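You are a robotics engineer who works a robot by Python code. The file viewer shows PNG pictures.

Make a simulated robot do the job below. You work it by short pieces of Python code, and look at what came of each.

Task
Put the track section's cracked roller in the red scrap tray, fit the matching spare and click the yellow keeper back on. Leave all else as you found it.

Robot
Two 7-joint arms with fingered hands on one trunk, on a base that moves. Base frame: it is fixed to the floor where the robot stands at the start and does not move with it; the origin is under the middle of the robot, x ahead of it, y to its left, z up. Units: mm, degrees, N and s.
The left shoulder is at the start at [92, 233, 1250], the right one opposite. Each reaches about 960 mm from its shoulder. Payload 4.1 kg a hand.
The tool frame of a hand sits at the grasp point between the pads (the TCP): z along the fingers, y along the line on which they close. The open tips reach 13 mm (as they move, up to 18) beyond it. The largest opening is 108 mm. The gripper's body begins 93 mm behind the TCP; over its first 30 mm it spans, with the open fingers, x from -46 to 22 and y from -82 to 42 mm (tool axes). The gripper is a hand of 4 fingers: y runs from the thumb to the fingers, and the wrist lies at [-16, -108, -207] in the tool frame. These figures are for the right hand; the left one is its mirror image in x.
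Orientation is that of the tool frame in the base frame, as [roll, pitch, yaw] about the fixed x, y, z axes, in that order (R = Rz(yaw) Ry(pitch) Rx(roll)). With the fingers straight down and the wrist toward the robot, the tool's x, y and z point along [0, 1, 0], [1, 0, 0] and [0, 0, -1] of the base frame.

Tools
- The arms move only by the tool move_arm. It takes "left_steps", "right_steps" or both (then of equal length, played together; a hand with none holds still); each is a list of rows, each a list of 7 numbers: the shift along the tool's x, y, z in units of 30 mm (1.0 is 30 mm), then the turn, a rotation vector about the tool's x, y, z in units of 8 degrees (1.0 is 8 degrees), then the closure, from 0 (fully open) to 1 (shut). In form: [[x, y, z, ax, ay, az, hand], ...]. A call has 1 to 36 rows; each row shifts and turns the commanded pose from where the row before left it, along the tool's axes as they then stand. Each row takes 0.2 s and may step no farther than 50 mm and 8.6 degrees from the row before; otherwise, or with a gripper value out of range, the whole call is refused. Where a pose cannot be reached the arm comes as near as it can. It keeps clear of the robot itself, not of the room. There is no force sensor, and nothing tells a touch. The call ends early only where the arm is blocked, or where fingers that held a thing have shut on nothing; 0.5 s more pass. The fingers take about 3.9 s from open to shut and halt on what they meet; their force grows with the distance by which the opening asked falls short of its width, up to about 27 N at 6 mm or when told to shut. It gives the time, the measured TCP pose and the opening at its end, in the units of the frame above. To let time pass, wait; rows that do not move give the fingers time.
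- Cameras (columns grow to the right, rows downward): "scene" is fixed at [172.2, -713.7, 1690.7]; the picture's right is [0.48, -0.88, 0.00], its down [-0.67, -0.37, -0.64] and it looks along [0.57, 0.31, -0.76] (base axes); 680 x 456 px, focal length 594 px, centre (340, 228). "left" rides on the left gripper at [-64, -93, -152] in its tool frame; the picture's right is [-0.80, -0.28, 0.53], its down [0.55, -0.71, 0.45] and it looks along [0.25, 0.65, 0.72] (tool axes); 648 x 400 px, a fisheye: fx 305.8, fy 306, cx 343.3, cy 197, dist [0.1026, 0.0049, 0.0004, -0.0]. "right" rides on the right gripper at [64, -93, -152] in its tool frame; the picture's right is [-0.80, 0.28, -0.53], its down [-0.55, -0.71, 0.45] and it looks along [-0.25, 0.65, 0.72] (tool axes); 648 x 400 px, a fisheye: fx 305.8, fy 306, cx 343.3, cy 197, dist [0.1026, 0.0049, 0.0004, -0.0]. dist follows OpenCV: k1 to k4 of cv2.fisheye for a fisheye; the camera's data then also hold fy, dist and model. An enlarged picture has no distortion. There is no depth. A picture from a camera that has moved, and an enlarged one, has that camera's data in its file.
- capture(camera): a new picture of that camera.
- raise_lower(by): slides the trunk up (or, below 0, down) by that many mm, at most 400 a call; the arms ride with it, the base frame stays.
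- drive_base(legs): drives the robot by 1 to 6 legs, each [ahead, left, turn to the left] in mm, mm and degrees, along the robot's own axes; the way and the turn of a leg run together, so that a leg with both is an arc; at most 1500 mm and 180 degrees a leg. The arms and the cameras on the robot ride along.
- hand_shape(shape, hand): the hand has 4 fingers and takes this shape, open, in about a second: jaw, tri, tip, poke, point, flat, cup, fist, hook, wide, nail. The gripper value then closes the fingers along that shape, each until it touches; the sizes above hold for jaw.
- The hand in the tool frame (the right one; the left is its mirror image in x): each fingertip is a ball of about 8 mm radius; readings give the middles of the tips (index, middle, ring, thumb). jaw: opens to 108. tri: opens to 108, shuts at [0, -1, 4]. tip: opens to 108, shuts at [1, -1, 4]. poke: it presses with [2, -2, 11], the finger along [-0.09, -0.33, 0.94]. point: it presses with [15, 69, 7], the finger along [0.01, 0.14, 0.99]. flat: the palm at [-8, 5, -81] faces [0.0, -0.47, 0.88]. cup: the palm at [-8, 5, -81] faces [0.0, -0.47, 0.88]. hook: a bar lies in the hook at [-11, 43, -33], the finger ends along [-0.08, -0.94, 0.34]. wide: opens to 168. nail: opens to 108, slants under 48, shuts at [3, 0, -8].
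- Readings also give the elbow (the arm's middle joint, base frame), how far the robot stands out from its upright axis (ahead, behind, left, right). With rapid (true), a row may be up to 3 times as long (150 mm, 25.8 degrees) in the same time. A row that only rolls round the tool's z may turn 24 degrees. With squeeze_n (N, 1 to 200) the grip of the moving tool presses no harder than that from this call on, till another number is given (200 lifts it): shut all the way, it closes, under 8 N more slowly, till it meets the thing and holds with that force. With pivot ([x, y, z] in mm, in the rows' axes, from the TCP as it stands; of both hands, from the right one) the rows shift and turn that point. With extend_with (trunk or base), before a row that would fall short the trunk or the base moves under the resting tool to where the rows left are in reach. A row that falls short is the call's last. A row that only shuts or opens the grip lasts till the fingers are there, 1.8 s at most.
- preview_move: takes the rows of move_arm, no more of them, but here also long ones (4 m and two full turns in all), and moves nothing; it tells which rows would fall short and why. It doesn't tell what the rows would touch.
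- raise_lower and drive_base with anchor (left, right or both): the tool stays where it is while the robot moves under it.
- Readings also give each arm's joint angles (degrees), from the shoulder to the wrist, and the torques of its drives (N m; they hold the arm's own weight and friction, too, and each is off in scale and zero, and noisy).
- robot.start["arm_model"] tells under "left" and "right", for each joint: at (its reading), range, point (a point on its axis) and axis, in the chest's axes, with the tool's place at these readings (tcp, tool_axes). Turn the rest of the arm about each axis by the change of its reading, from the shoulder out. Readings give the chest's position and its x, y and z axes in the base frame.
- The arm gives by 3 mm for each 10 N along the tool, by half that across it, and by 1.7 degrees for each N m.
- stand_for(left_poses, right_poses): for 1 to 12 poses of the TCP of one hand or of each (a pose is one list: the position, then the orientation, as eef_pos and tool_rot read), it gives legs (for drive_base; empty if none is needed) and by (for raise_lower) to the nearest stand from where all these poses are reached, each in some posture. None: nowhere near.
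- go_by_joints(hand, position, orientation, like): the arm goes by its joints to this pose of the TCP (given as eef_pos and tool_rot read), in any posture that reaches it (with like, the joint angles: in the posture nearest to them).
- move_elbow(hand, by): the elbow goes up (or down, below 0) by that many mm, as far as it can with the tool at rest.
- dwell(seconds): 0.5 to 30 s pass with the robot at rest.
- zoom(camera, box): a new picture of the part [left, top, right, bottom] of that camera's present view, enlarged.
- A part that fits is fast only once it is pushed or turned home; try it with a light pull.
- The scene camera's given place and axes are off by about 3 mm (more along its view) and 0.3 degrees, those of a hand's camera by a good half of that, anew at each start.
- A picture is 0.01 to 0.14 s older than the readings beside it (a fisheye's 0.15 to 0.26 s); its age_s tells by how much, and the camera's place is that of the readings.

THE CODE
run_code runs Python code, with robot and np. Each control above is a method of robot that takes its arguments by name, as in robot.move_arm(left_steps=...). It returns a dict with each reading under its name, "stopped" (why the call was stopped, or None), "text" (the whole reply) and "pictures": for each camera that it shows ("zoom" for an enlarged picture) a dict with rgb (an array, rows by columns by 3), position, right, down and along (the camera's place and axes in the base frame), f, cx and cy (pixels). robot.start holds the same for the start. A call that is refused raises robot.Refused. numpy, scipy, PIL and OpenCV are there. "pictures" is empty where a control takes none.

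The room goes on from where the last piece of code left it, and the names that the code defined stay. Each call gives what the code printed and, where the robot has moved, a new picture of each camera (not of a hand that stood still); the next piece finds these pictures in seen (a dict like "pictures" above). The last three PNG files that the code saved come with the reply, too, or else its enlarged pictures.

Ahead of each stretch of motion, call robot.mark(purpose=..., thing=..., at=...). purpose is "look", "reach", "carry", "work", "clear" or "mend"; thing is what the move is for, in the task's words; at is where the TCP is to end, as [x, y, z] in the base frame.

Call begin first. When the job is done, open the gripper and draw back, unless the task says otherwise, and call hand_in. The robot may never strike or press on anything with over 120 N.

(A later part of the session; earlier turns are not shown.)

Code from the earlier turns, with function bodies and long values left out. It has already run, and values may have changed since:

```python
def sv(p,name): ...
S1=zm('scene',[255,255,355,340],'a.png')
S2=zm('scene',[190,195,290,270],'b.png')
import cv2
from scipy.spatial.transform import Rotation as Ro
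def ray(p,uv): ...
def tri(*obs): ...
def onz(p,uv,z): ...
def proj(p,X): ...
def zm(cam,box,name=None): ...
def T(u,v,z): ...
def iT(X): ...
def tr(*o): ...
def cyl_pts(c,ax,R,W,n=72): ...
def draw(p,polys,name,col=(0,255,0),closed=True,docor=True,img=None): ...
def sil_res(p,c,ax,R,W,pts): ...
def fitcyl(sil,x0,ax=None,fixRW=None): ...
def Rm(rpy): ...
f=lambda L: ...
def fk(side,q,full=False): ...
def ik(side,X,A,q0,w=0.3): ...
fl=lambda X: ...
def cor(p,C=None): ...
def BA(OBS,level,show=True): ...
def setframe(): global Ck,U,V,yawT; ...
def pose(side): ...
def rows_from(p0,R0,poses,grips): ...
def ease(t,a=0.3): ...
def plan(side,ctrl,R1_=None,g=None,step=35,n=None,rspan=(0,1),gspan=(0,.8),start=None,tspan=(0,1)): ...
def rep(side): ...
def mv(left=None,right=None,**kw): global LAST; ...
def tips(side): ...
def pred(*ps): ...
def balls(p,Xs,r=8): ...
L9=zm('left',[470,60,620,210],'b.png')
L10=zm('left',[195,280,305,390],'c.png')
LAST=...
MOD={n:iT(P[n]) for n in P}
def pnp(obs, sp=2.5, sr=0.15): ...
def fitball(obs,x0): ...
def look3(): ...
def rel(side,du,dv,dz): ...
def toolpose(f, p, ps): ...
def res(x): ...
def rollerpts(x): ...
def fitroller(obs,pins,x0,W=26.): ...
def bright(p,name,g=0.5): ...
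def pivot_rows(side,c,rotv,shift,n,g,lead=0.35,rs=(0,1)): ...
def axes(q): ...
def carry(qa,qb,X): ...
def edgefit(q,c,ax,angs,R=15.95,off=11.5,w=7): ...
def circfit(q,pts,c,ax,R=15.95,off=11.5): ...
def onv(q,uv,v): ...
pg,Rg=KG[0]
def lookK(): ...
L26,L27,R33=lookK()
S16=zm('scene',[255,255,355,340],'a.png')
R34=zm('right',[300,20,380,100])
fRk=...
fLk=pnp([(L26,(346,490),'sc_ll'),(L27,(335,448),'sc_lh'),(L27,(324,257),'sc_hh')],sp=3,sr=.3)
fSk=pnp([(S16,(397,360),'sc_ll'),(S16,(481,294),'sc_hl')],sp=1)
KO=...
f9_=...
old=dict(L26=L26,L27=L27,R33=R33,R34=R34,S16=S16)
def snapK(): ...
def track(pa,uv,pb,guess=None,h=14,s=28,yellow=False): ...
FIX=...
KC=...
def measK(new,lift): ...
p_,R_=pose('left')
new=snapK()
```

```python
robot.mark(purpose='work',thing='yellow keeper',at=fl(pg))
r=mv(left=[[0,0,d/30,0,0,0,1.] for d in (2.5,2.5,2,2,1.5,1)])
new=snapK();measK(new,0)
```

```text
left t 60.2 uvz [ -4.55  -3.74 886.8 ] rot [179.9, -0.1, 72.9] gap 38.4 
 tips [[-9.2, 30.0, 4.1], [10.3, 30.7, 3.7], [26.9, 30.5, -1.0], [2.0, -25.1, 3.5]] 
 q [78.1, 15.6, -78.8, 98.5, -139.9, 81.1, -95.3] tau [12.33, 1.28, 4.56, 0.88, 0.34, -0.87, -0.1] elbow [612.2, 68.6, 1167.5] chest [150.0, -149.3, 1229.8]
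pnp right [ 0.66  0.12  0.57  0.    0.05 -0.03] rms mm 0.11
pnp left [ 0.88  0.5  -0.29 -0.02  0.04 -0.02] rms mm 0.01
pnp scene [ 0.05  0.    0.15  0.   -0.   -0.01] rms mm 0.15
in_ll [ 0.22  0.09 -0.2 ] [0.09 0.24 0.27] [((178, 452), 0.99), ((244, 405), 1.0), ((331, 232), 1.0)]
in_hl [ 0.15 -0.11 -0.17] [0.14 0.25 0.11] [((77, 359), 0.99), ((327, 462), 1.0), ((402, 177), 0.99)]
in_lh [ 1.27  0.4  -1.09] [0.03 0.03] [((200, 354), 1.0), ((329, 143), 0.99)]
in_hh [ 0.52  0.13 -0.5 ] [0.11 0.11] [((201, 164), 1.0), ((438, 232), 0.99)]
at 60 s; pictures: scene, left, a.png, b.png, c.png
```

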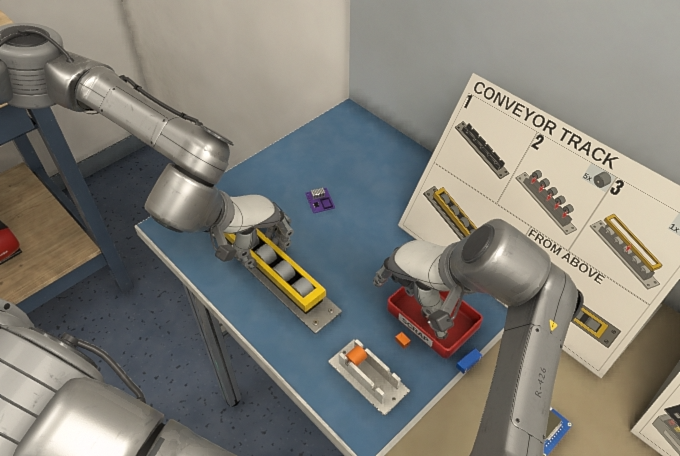

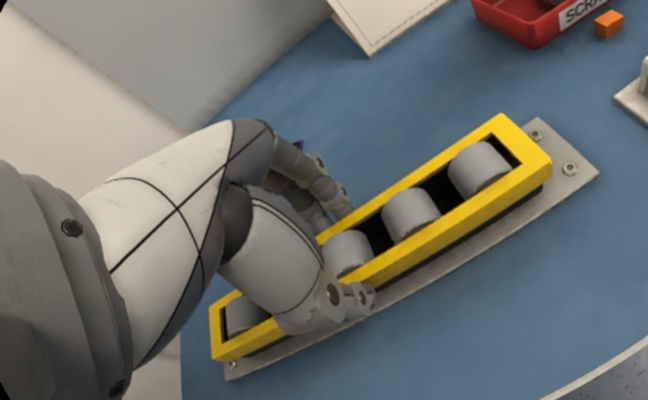

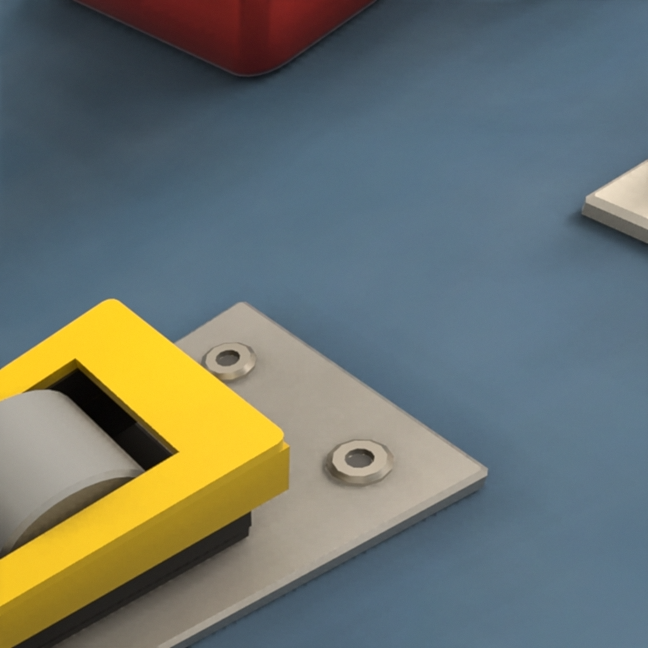

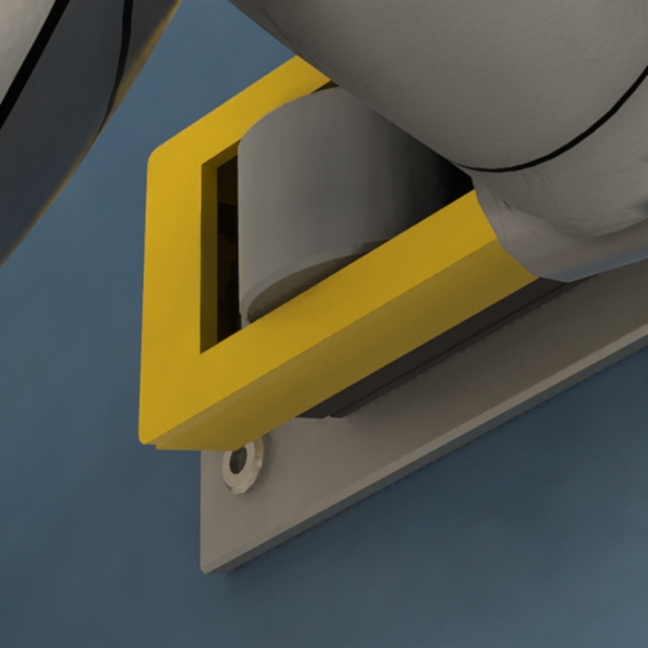

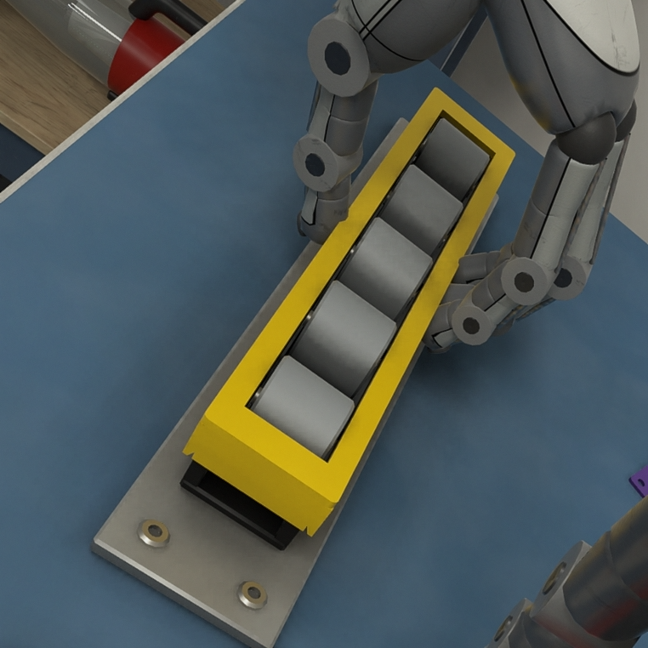

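```python
def force(side,tau0):
    X,A_,pts,axs=fk(side,np.array(LAST[side+'_joint angles']),True);J=np.cross(axs,(X-pts)/1000)
    return np.linalg.lstsq(J,np.array(LAST[side+'_joint torques'])-tau0,rcond=None)[0]
tau0=np.array([15.4,5.2,6.35,0.45,-0.12,-0.08,-0.15]);print('pressing',force('left',tau0))
pressed=new
robot.mark(purpose='work',thing='yellow keeper',at=fl(pg+[0,0,2]))
r=mv(left=[[0,0,-d/30,0,0,0,1.] for d in (3,3,1.8,1)])
print('pulling',force('left',tau0))
new=snapK();measK(new,0)
```

```text
pressing [-1.46 -5.93 -8.39]
left t 61.5 uvz [ -5.92  -4.46 888.3 ] rot [180.0, -0.3, 72.9] gap 37.9 
 tips [[-9.2, 30.0, 4.1], [10.3, 30.7, 3.7], [26.9, 30.5, -1.0], [1.3, -24.6, 2.7]] 
 q [78.4, 15.7, -78.7, 98.9, -139.6, 81.5, -95.1] tau [16.46, 1.44, 8.6, 2.35, 0.19, -0.94, 0.08] elbow [612.1, 66.8, 1168.4] chest [152.0, -150.7, 1229.2]
pulling [-3.43 -4.67  3.15]
pnp right [ 0.69 -0.35  0.22  0.03  0.04 -0.02] rms mm 0.09
pnp left [-0.26  0.38  1.06  0.01 -0.01  0.04] rms mm 0.02
pnp scene [ 0.05  0.    0.15  0.   -0.   -0.01] rms mm 0.15
in_ll [ 0.18  0.2  -0.46] [0.05 0.17 0.13] [((178, 454), 0.99), ((241, 403), 0.99), ((331, 232), 1.0)]
in_hl [ 0.17 -0.1  -0.25] [0.12 0.2  0.08] [((77, 361), 0.99), ((324, 459), 0.99), ((402, 177), 0.99)]
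in_lh [ 1.37  0.52 -1.12] [0.1 0.1] [((207, 352), 1.0), ((326, 139), 1.0)]
in_hh [ 1.03  0.27 -0.69] [0.01 0.01] [((206, 164), 1.0), ((435, 228), 0.99)]
at 62 s; pictures: scene, a.png, b.png, c.png
```

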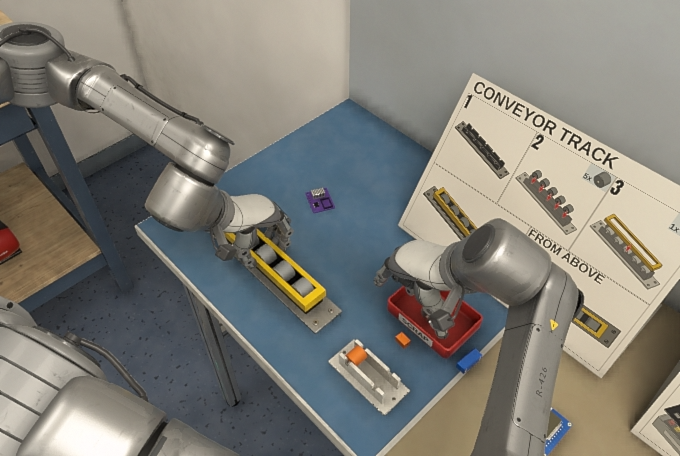

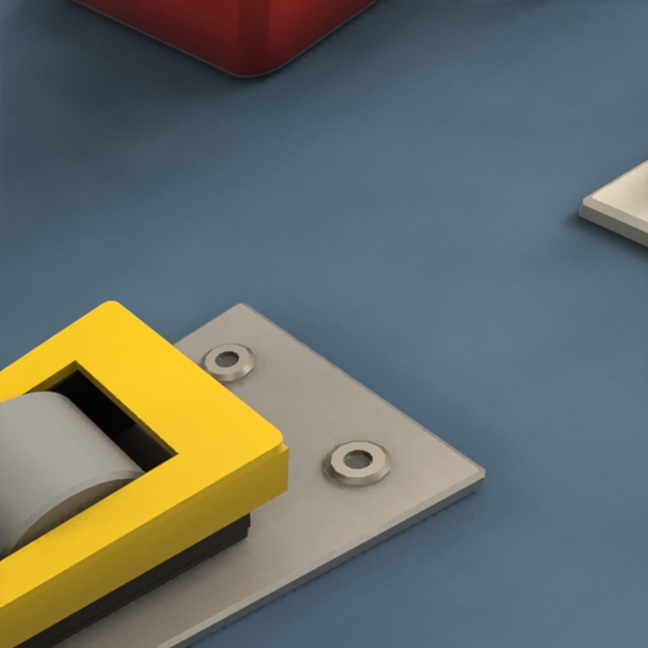

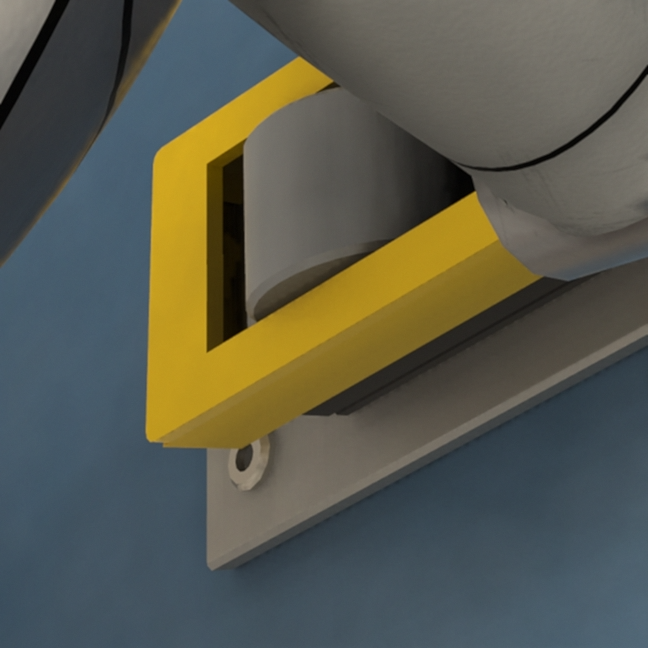

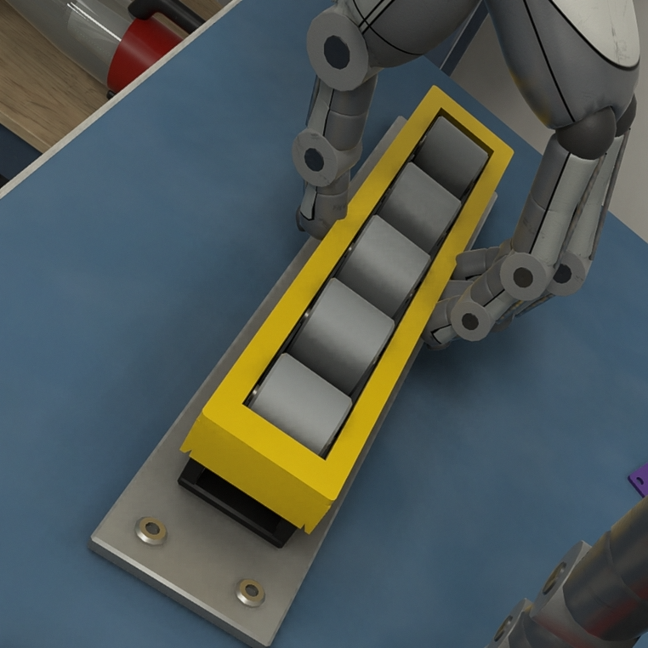

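```python
r=mv(left=[[0,0,-1.1/30,0,0,0,1.]])
print('pulling',force('left',tau0))
new=snapK();measK(new,0)
```

```text
left t 62.2 uvz [ -5.95  -4.56 888.5 ] rot [180.0, -0.3, 72.9] gap 37.9 
 tips [[-9.2, 30.0, 4.1], [10.3, 30.7, 3.7], [26.9, 30.5, -1.0], [1.3, -24.6, 2.7]] 
 q [78.4, 15.7, -78.7, 98.9, -139.6, 81.5, -95.1] tau [17.03, 1.94, 8.98, 2.53, 0.12, -0.89, 0.03] elbow [612.1, 66.8, 1168.4] chest [152.3, -150.8, 1229.2]
pulling [-3.61 -3.67  4.93]
pnp right [ 0.46 -0.42  0.57  0.03  0.03 -0.02] rms mm 0.13
pnp left [-0.27  0.2   1.08  0.01 -0.01  0.02] rms mm 0.02
pnp scene [ 0.05  0.    0.15  0.   -0.   -0.01] rms mm 0.15
in_ll [ 0.18  0.07 -0.34] [0.09 0.12 0.17] [((178, 455), 1.0), ((241, 402), 1.0), ((331, 232), 1.0)]
in_hl [ 0.14 -0.05 -0.18] [0.04 0.18 0.15] [((77, 361), 0.99), ((325, 459), 1.0), ((402, 177), 0.99)]
in_lh [ 1.52  0.43 -1.14] [0.03 0.03] [((207, 353), 1.0), ((327, 138), 0.99)]
in_hh [ 0.84  0.15 -0.76] [0.2 0.2] [((207, 164), 1.0), ((435, 228), 0.98)]
at 62 s; pictures: scene, a.png, b.png, c.png
```

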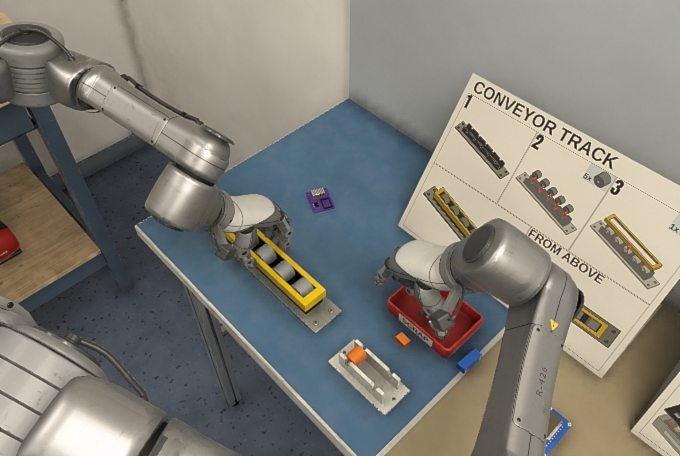

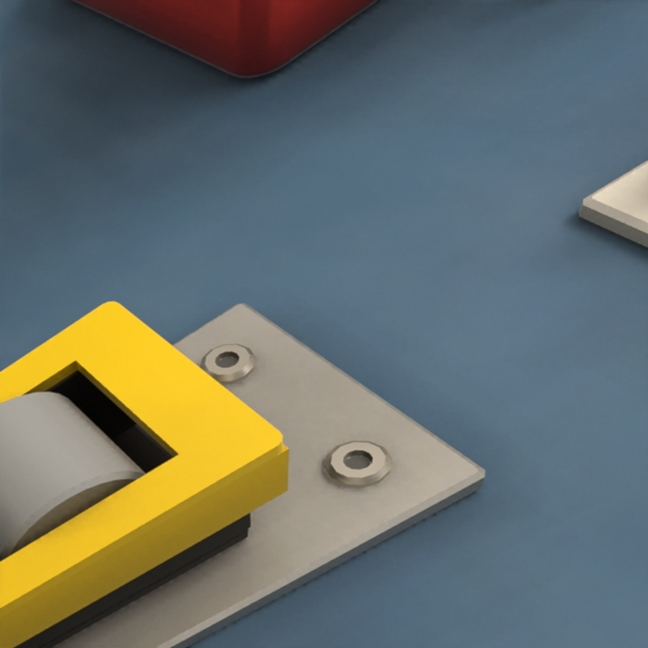

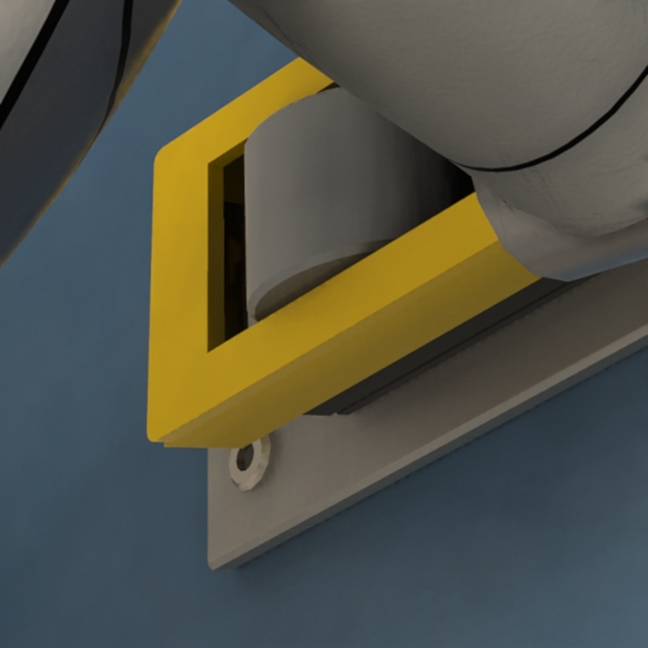

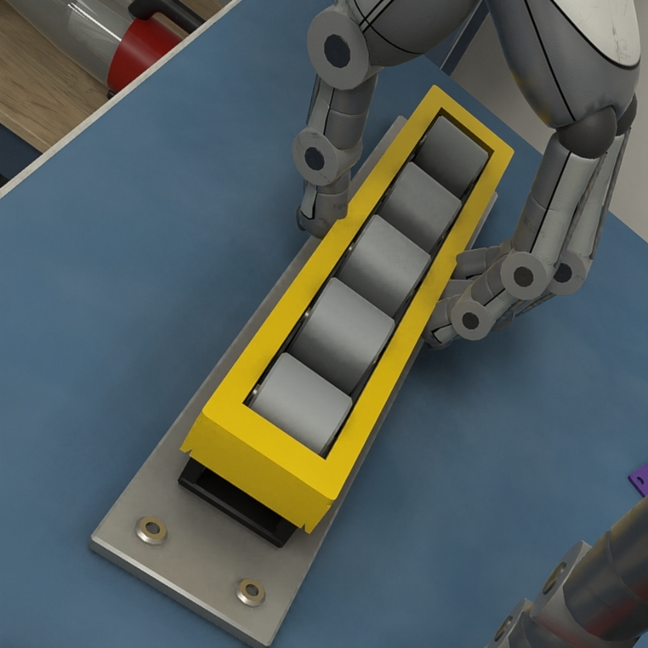

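```python
endL=T(130,-60,1040)
robot.mark(purpose='clear',thing='yellow keeper',at=fl(endL))
r=mv(left=[[0,0,3/30,0,0,0,1.],[0,0,0,0,0,0,0.36]])
if LAST['left_finger_gap']>56:
    lr=plan('left',[rel('left',0,0,110),endL],None,g=0.,n=10)
    rr_=plan('right',[rel('right',-40,-10,80)],None,g=0.,n=10)
    t=robot.preview_move(left_steps=lr,right_steps=rr_)['text'];print(t)
    if t.startswith('every'): r=mv(left=lr,right=rr_)
F1=zm('scene',[190,190,350,340],'a.png');F2=zm('scene',[190,195,290,270]);F3=zm('scene',[255,255,355,340])
print([track(S2,uv,F2,yellow=True,h=9,s=15) for uv in [(204,147),(285,95)]],[track(S1,uv,F3,yellow=True,h=9,s=15) for uv in [(331,231),(403,177)]])
F4=zm('right',[170,60,420,330],'b.png');F5=zm('scene',[320,255,500,425],'c.png')
```

```text
left t 64.1 uvz [ -4.79  -5.87 888.7 ] rot [-179.9, -0.2, 72.9] gap 69.4 
 tips [[-9.1, 43.2, 3.9], [9.8, 43.0, 4.2], [27.3, 43.2, 0.0], [5.0, -42.7, 2.8]] 
 q [78.3, 15.7, -78.7, 98.8, -139.5, 81.4, -95.1] tau [15.53, 4.09, 6.2, 0.93, -0.09, -0.03, -0.18] elbow [612.1, 66.8, 1168.4] chest [151.2, -150.1, 1230.6]
every row is in reach
left fingertips at the last pose, as now bent (base frame): [[678.0, -177.0, 1036.0], [683.0, -160.0, 1036.0], [690.0, -142.0, 1040.0], [600.0, -138.0, 1037.0]]
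right fingertips at the last pose, as now bent (base frame): [[635.0, -545.0, 1027.0], [621.0, -610.0, 1081.0], [637.0, -619.0, 1090.0], [599.0, -662.0, 1028.0]]
left t 66.5 uvz [ 130.53  -57.22 1040.1 ] rot [179.9, -0.3, 73.0] gap 104.1 
 tips [[-9.1, 61.3, 4.3], [9.1, 60.2, 3.8], [27.7, 62.1, 1.2], [6.6, -61.5, 2.5]] 
 q [84.7, 41.9, -67.1, 121.8, -121.8, 86.3, -100.0] tau [15.46, 6.08, 5.85, -0.68, -0.08, -0.06, -0.23] elbow [597.1, 218.8, 1270.7] chest [151.2, -149.5, 1229.6]
right t 66.5 uvz [-305.73   51.54 1030.9 ] rot [-179.9, -0.1, 159.9] gap 105.7 
 tips [[0.3, 61.7, 3.0], [-8.4, -3.7, -51.4], [-26.6, -7.8, -59.7], [-7.3, -61.8, 2.1]] 
 q [6.4, 76.9, 4.1, 93.7, -69.4, 84.4, 116.5] tau [9.86, 18.13, 10.29, 2.49, 1.44, -0.27, 0.08] elbow [271.8, -761.0, 1150.1] chest [151.2, -149.5, 1229.6]
[((204, 147), 0.9985752105712891), ((285, 95), 0.9987496137619019)] [((331, 231), 0.9998393654823303), ((403, 177), 0.9993069767951965)]
at 67 s; pictures: scene, right, left, a.png, b.png, c.png
```

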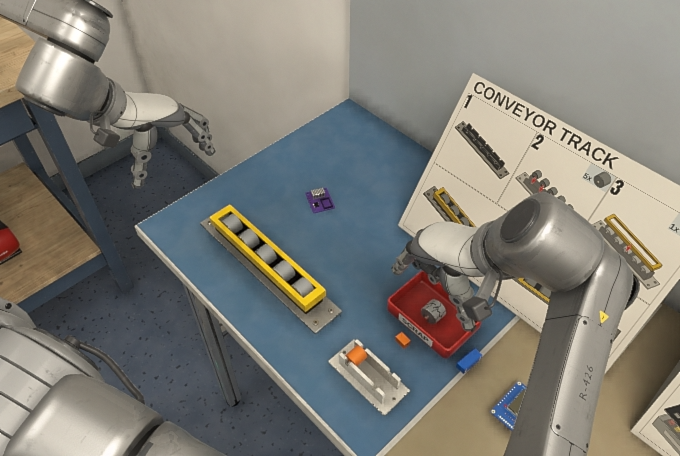

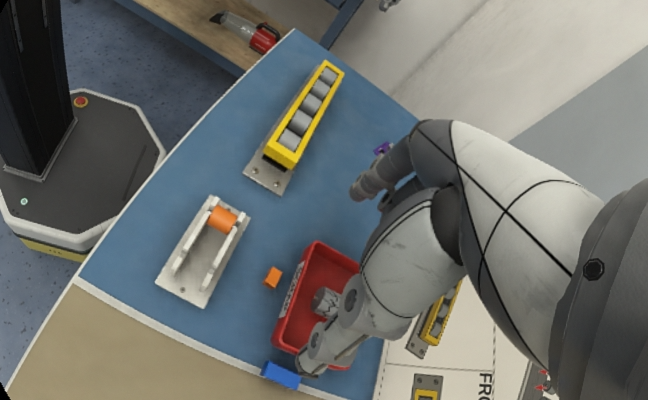

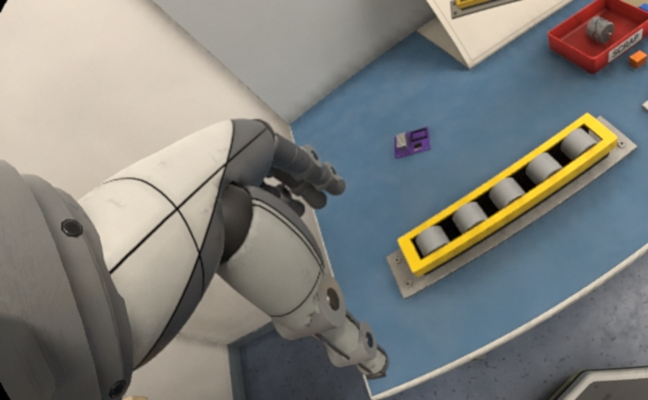

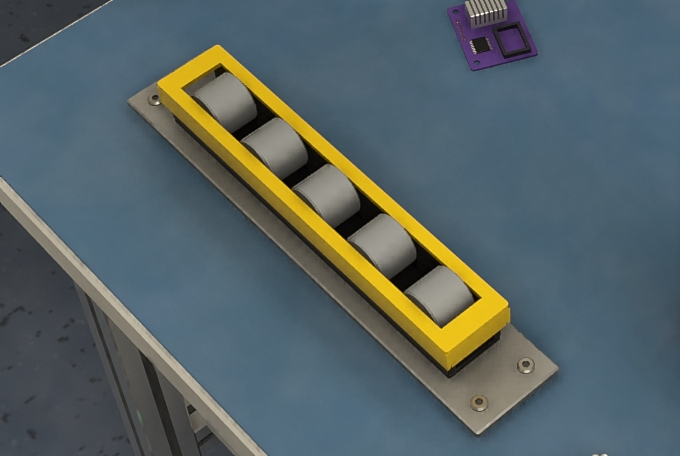

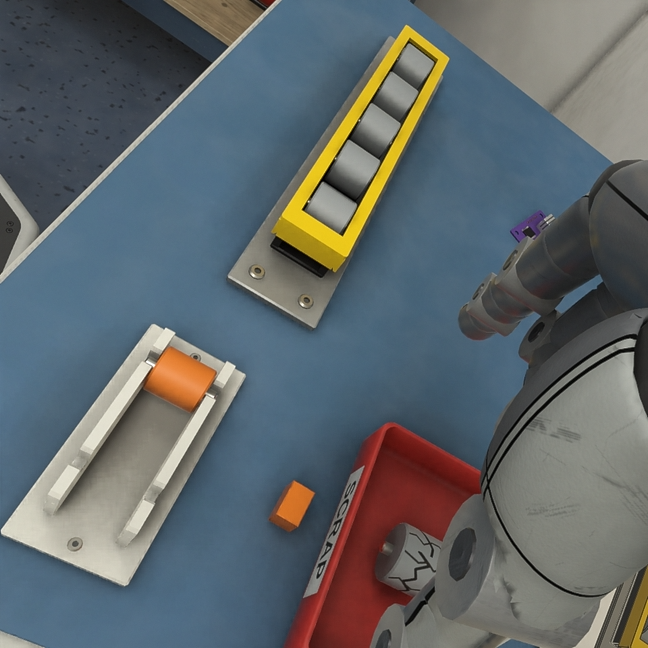

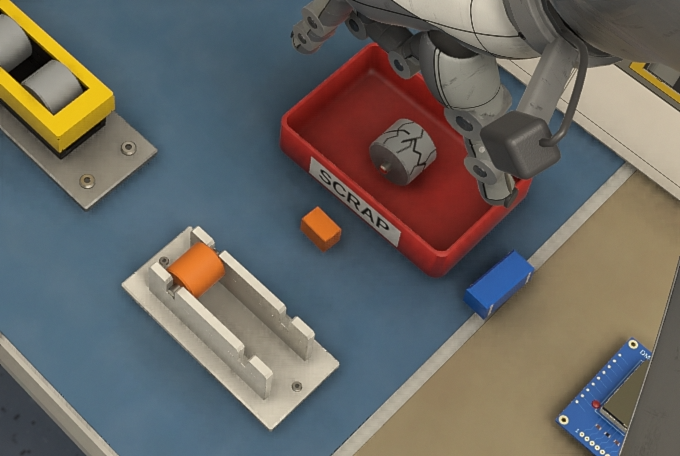

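Request:
hand_in()

```text
Handed in.
```

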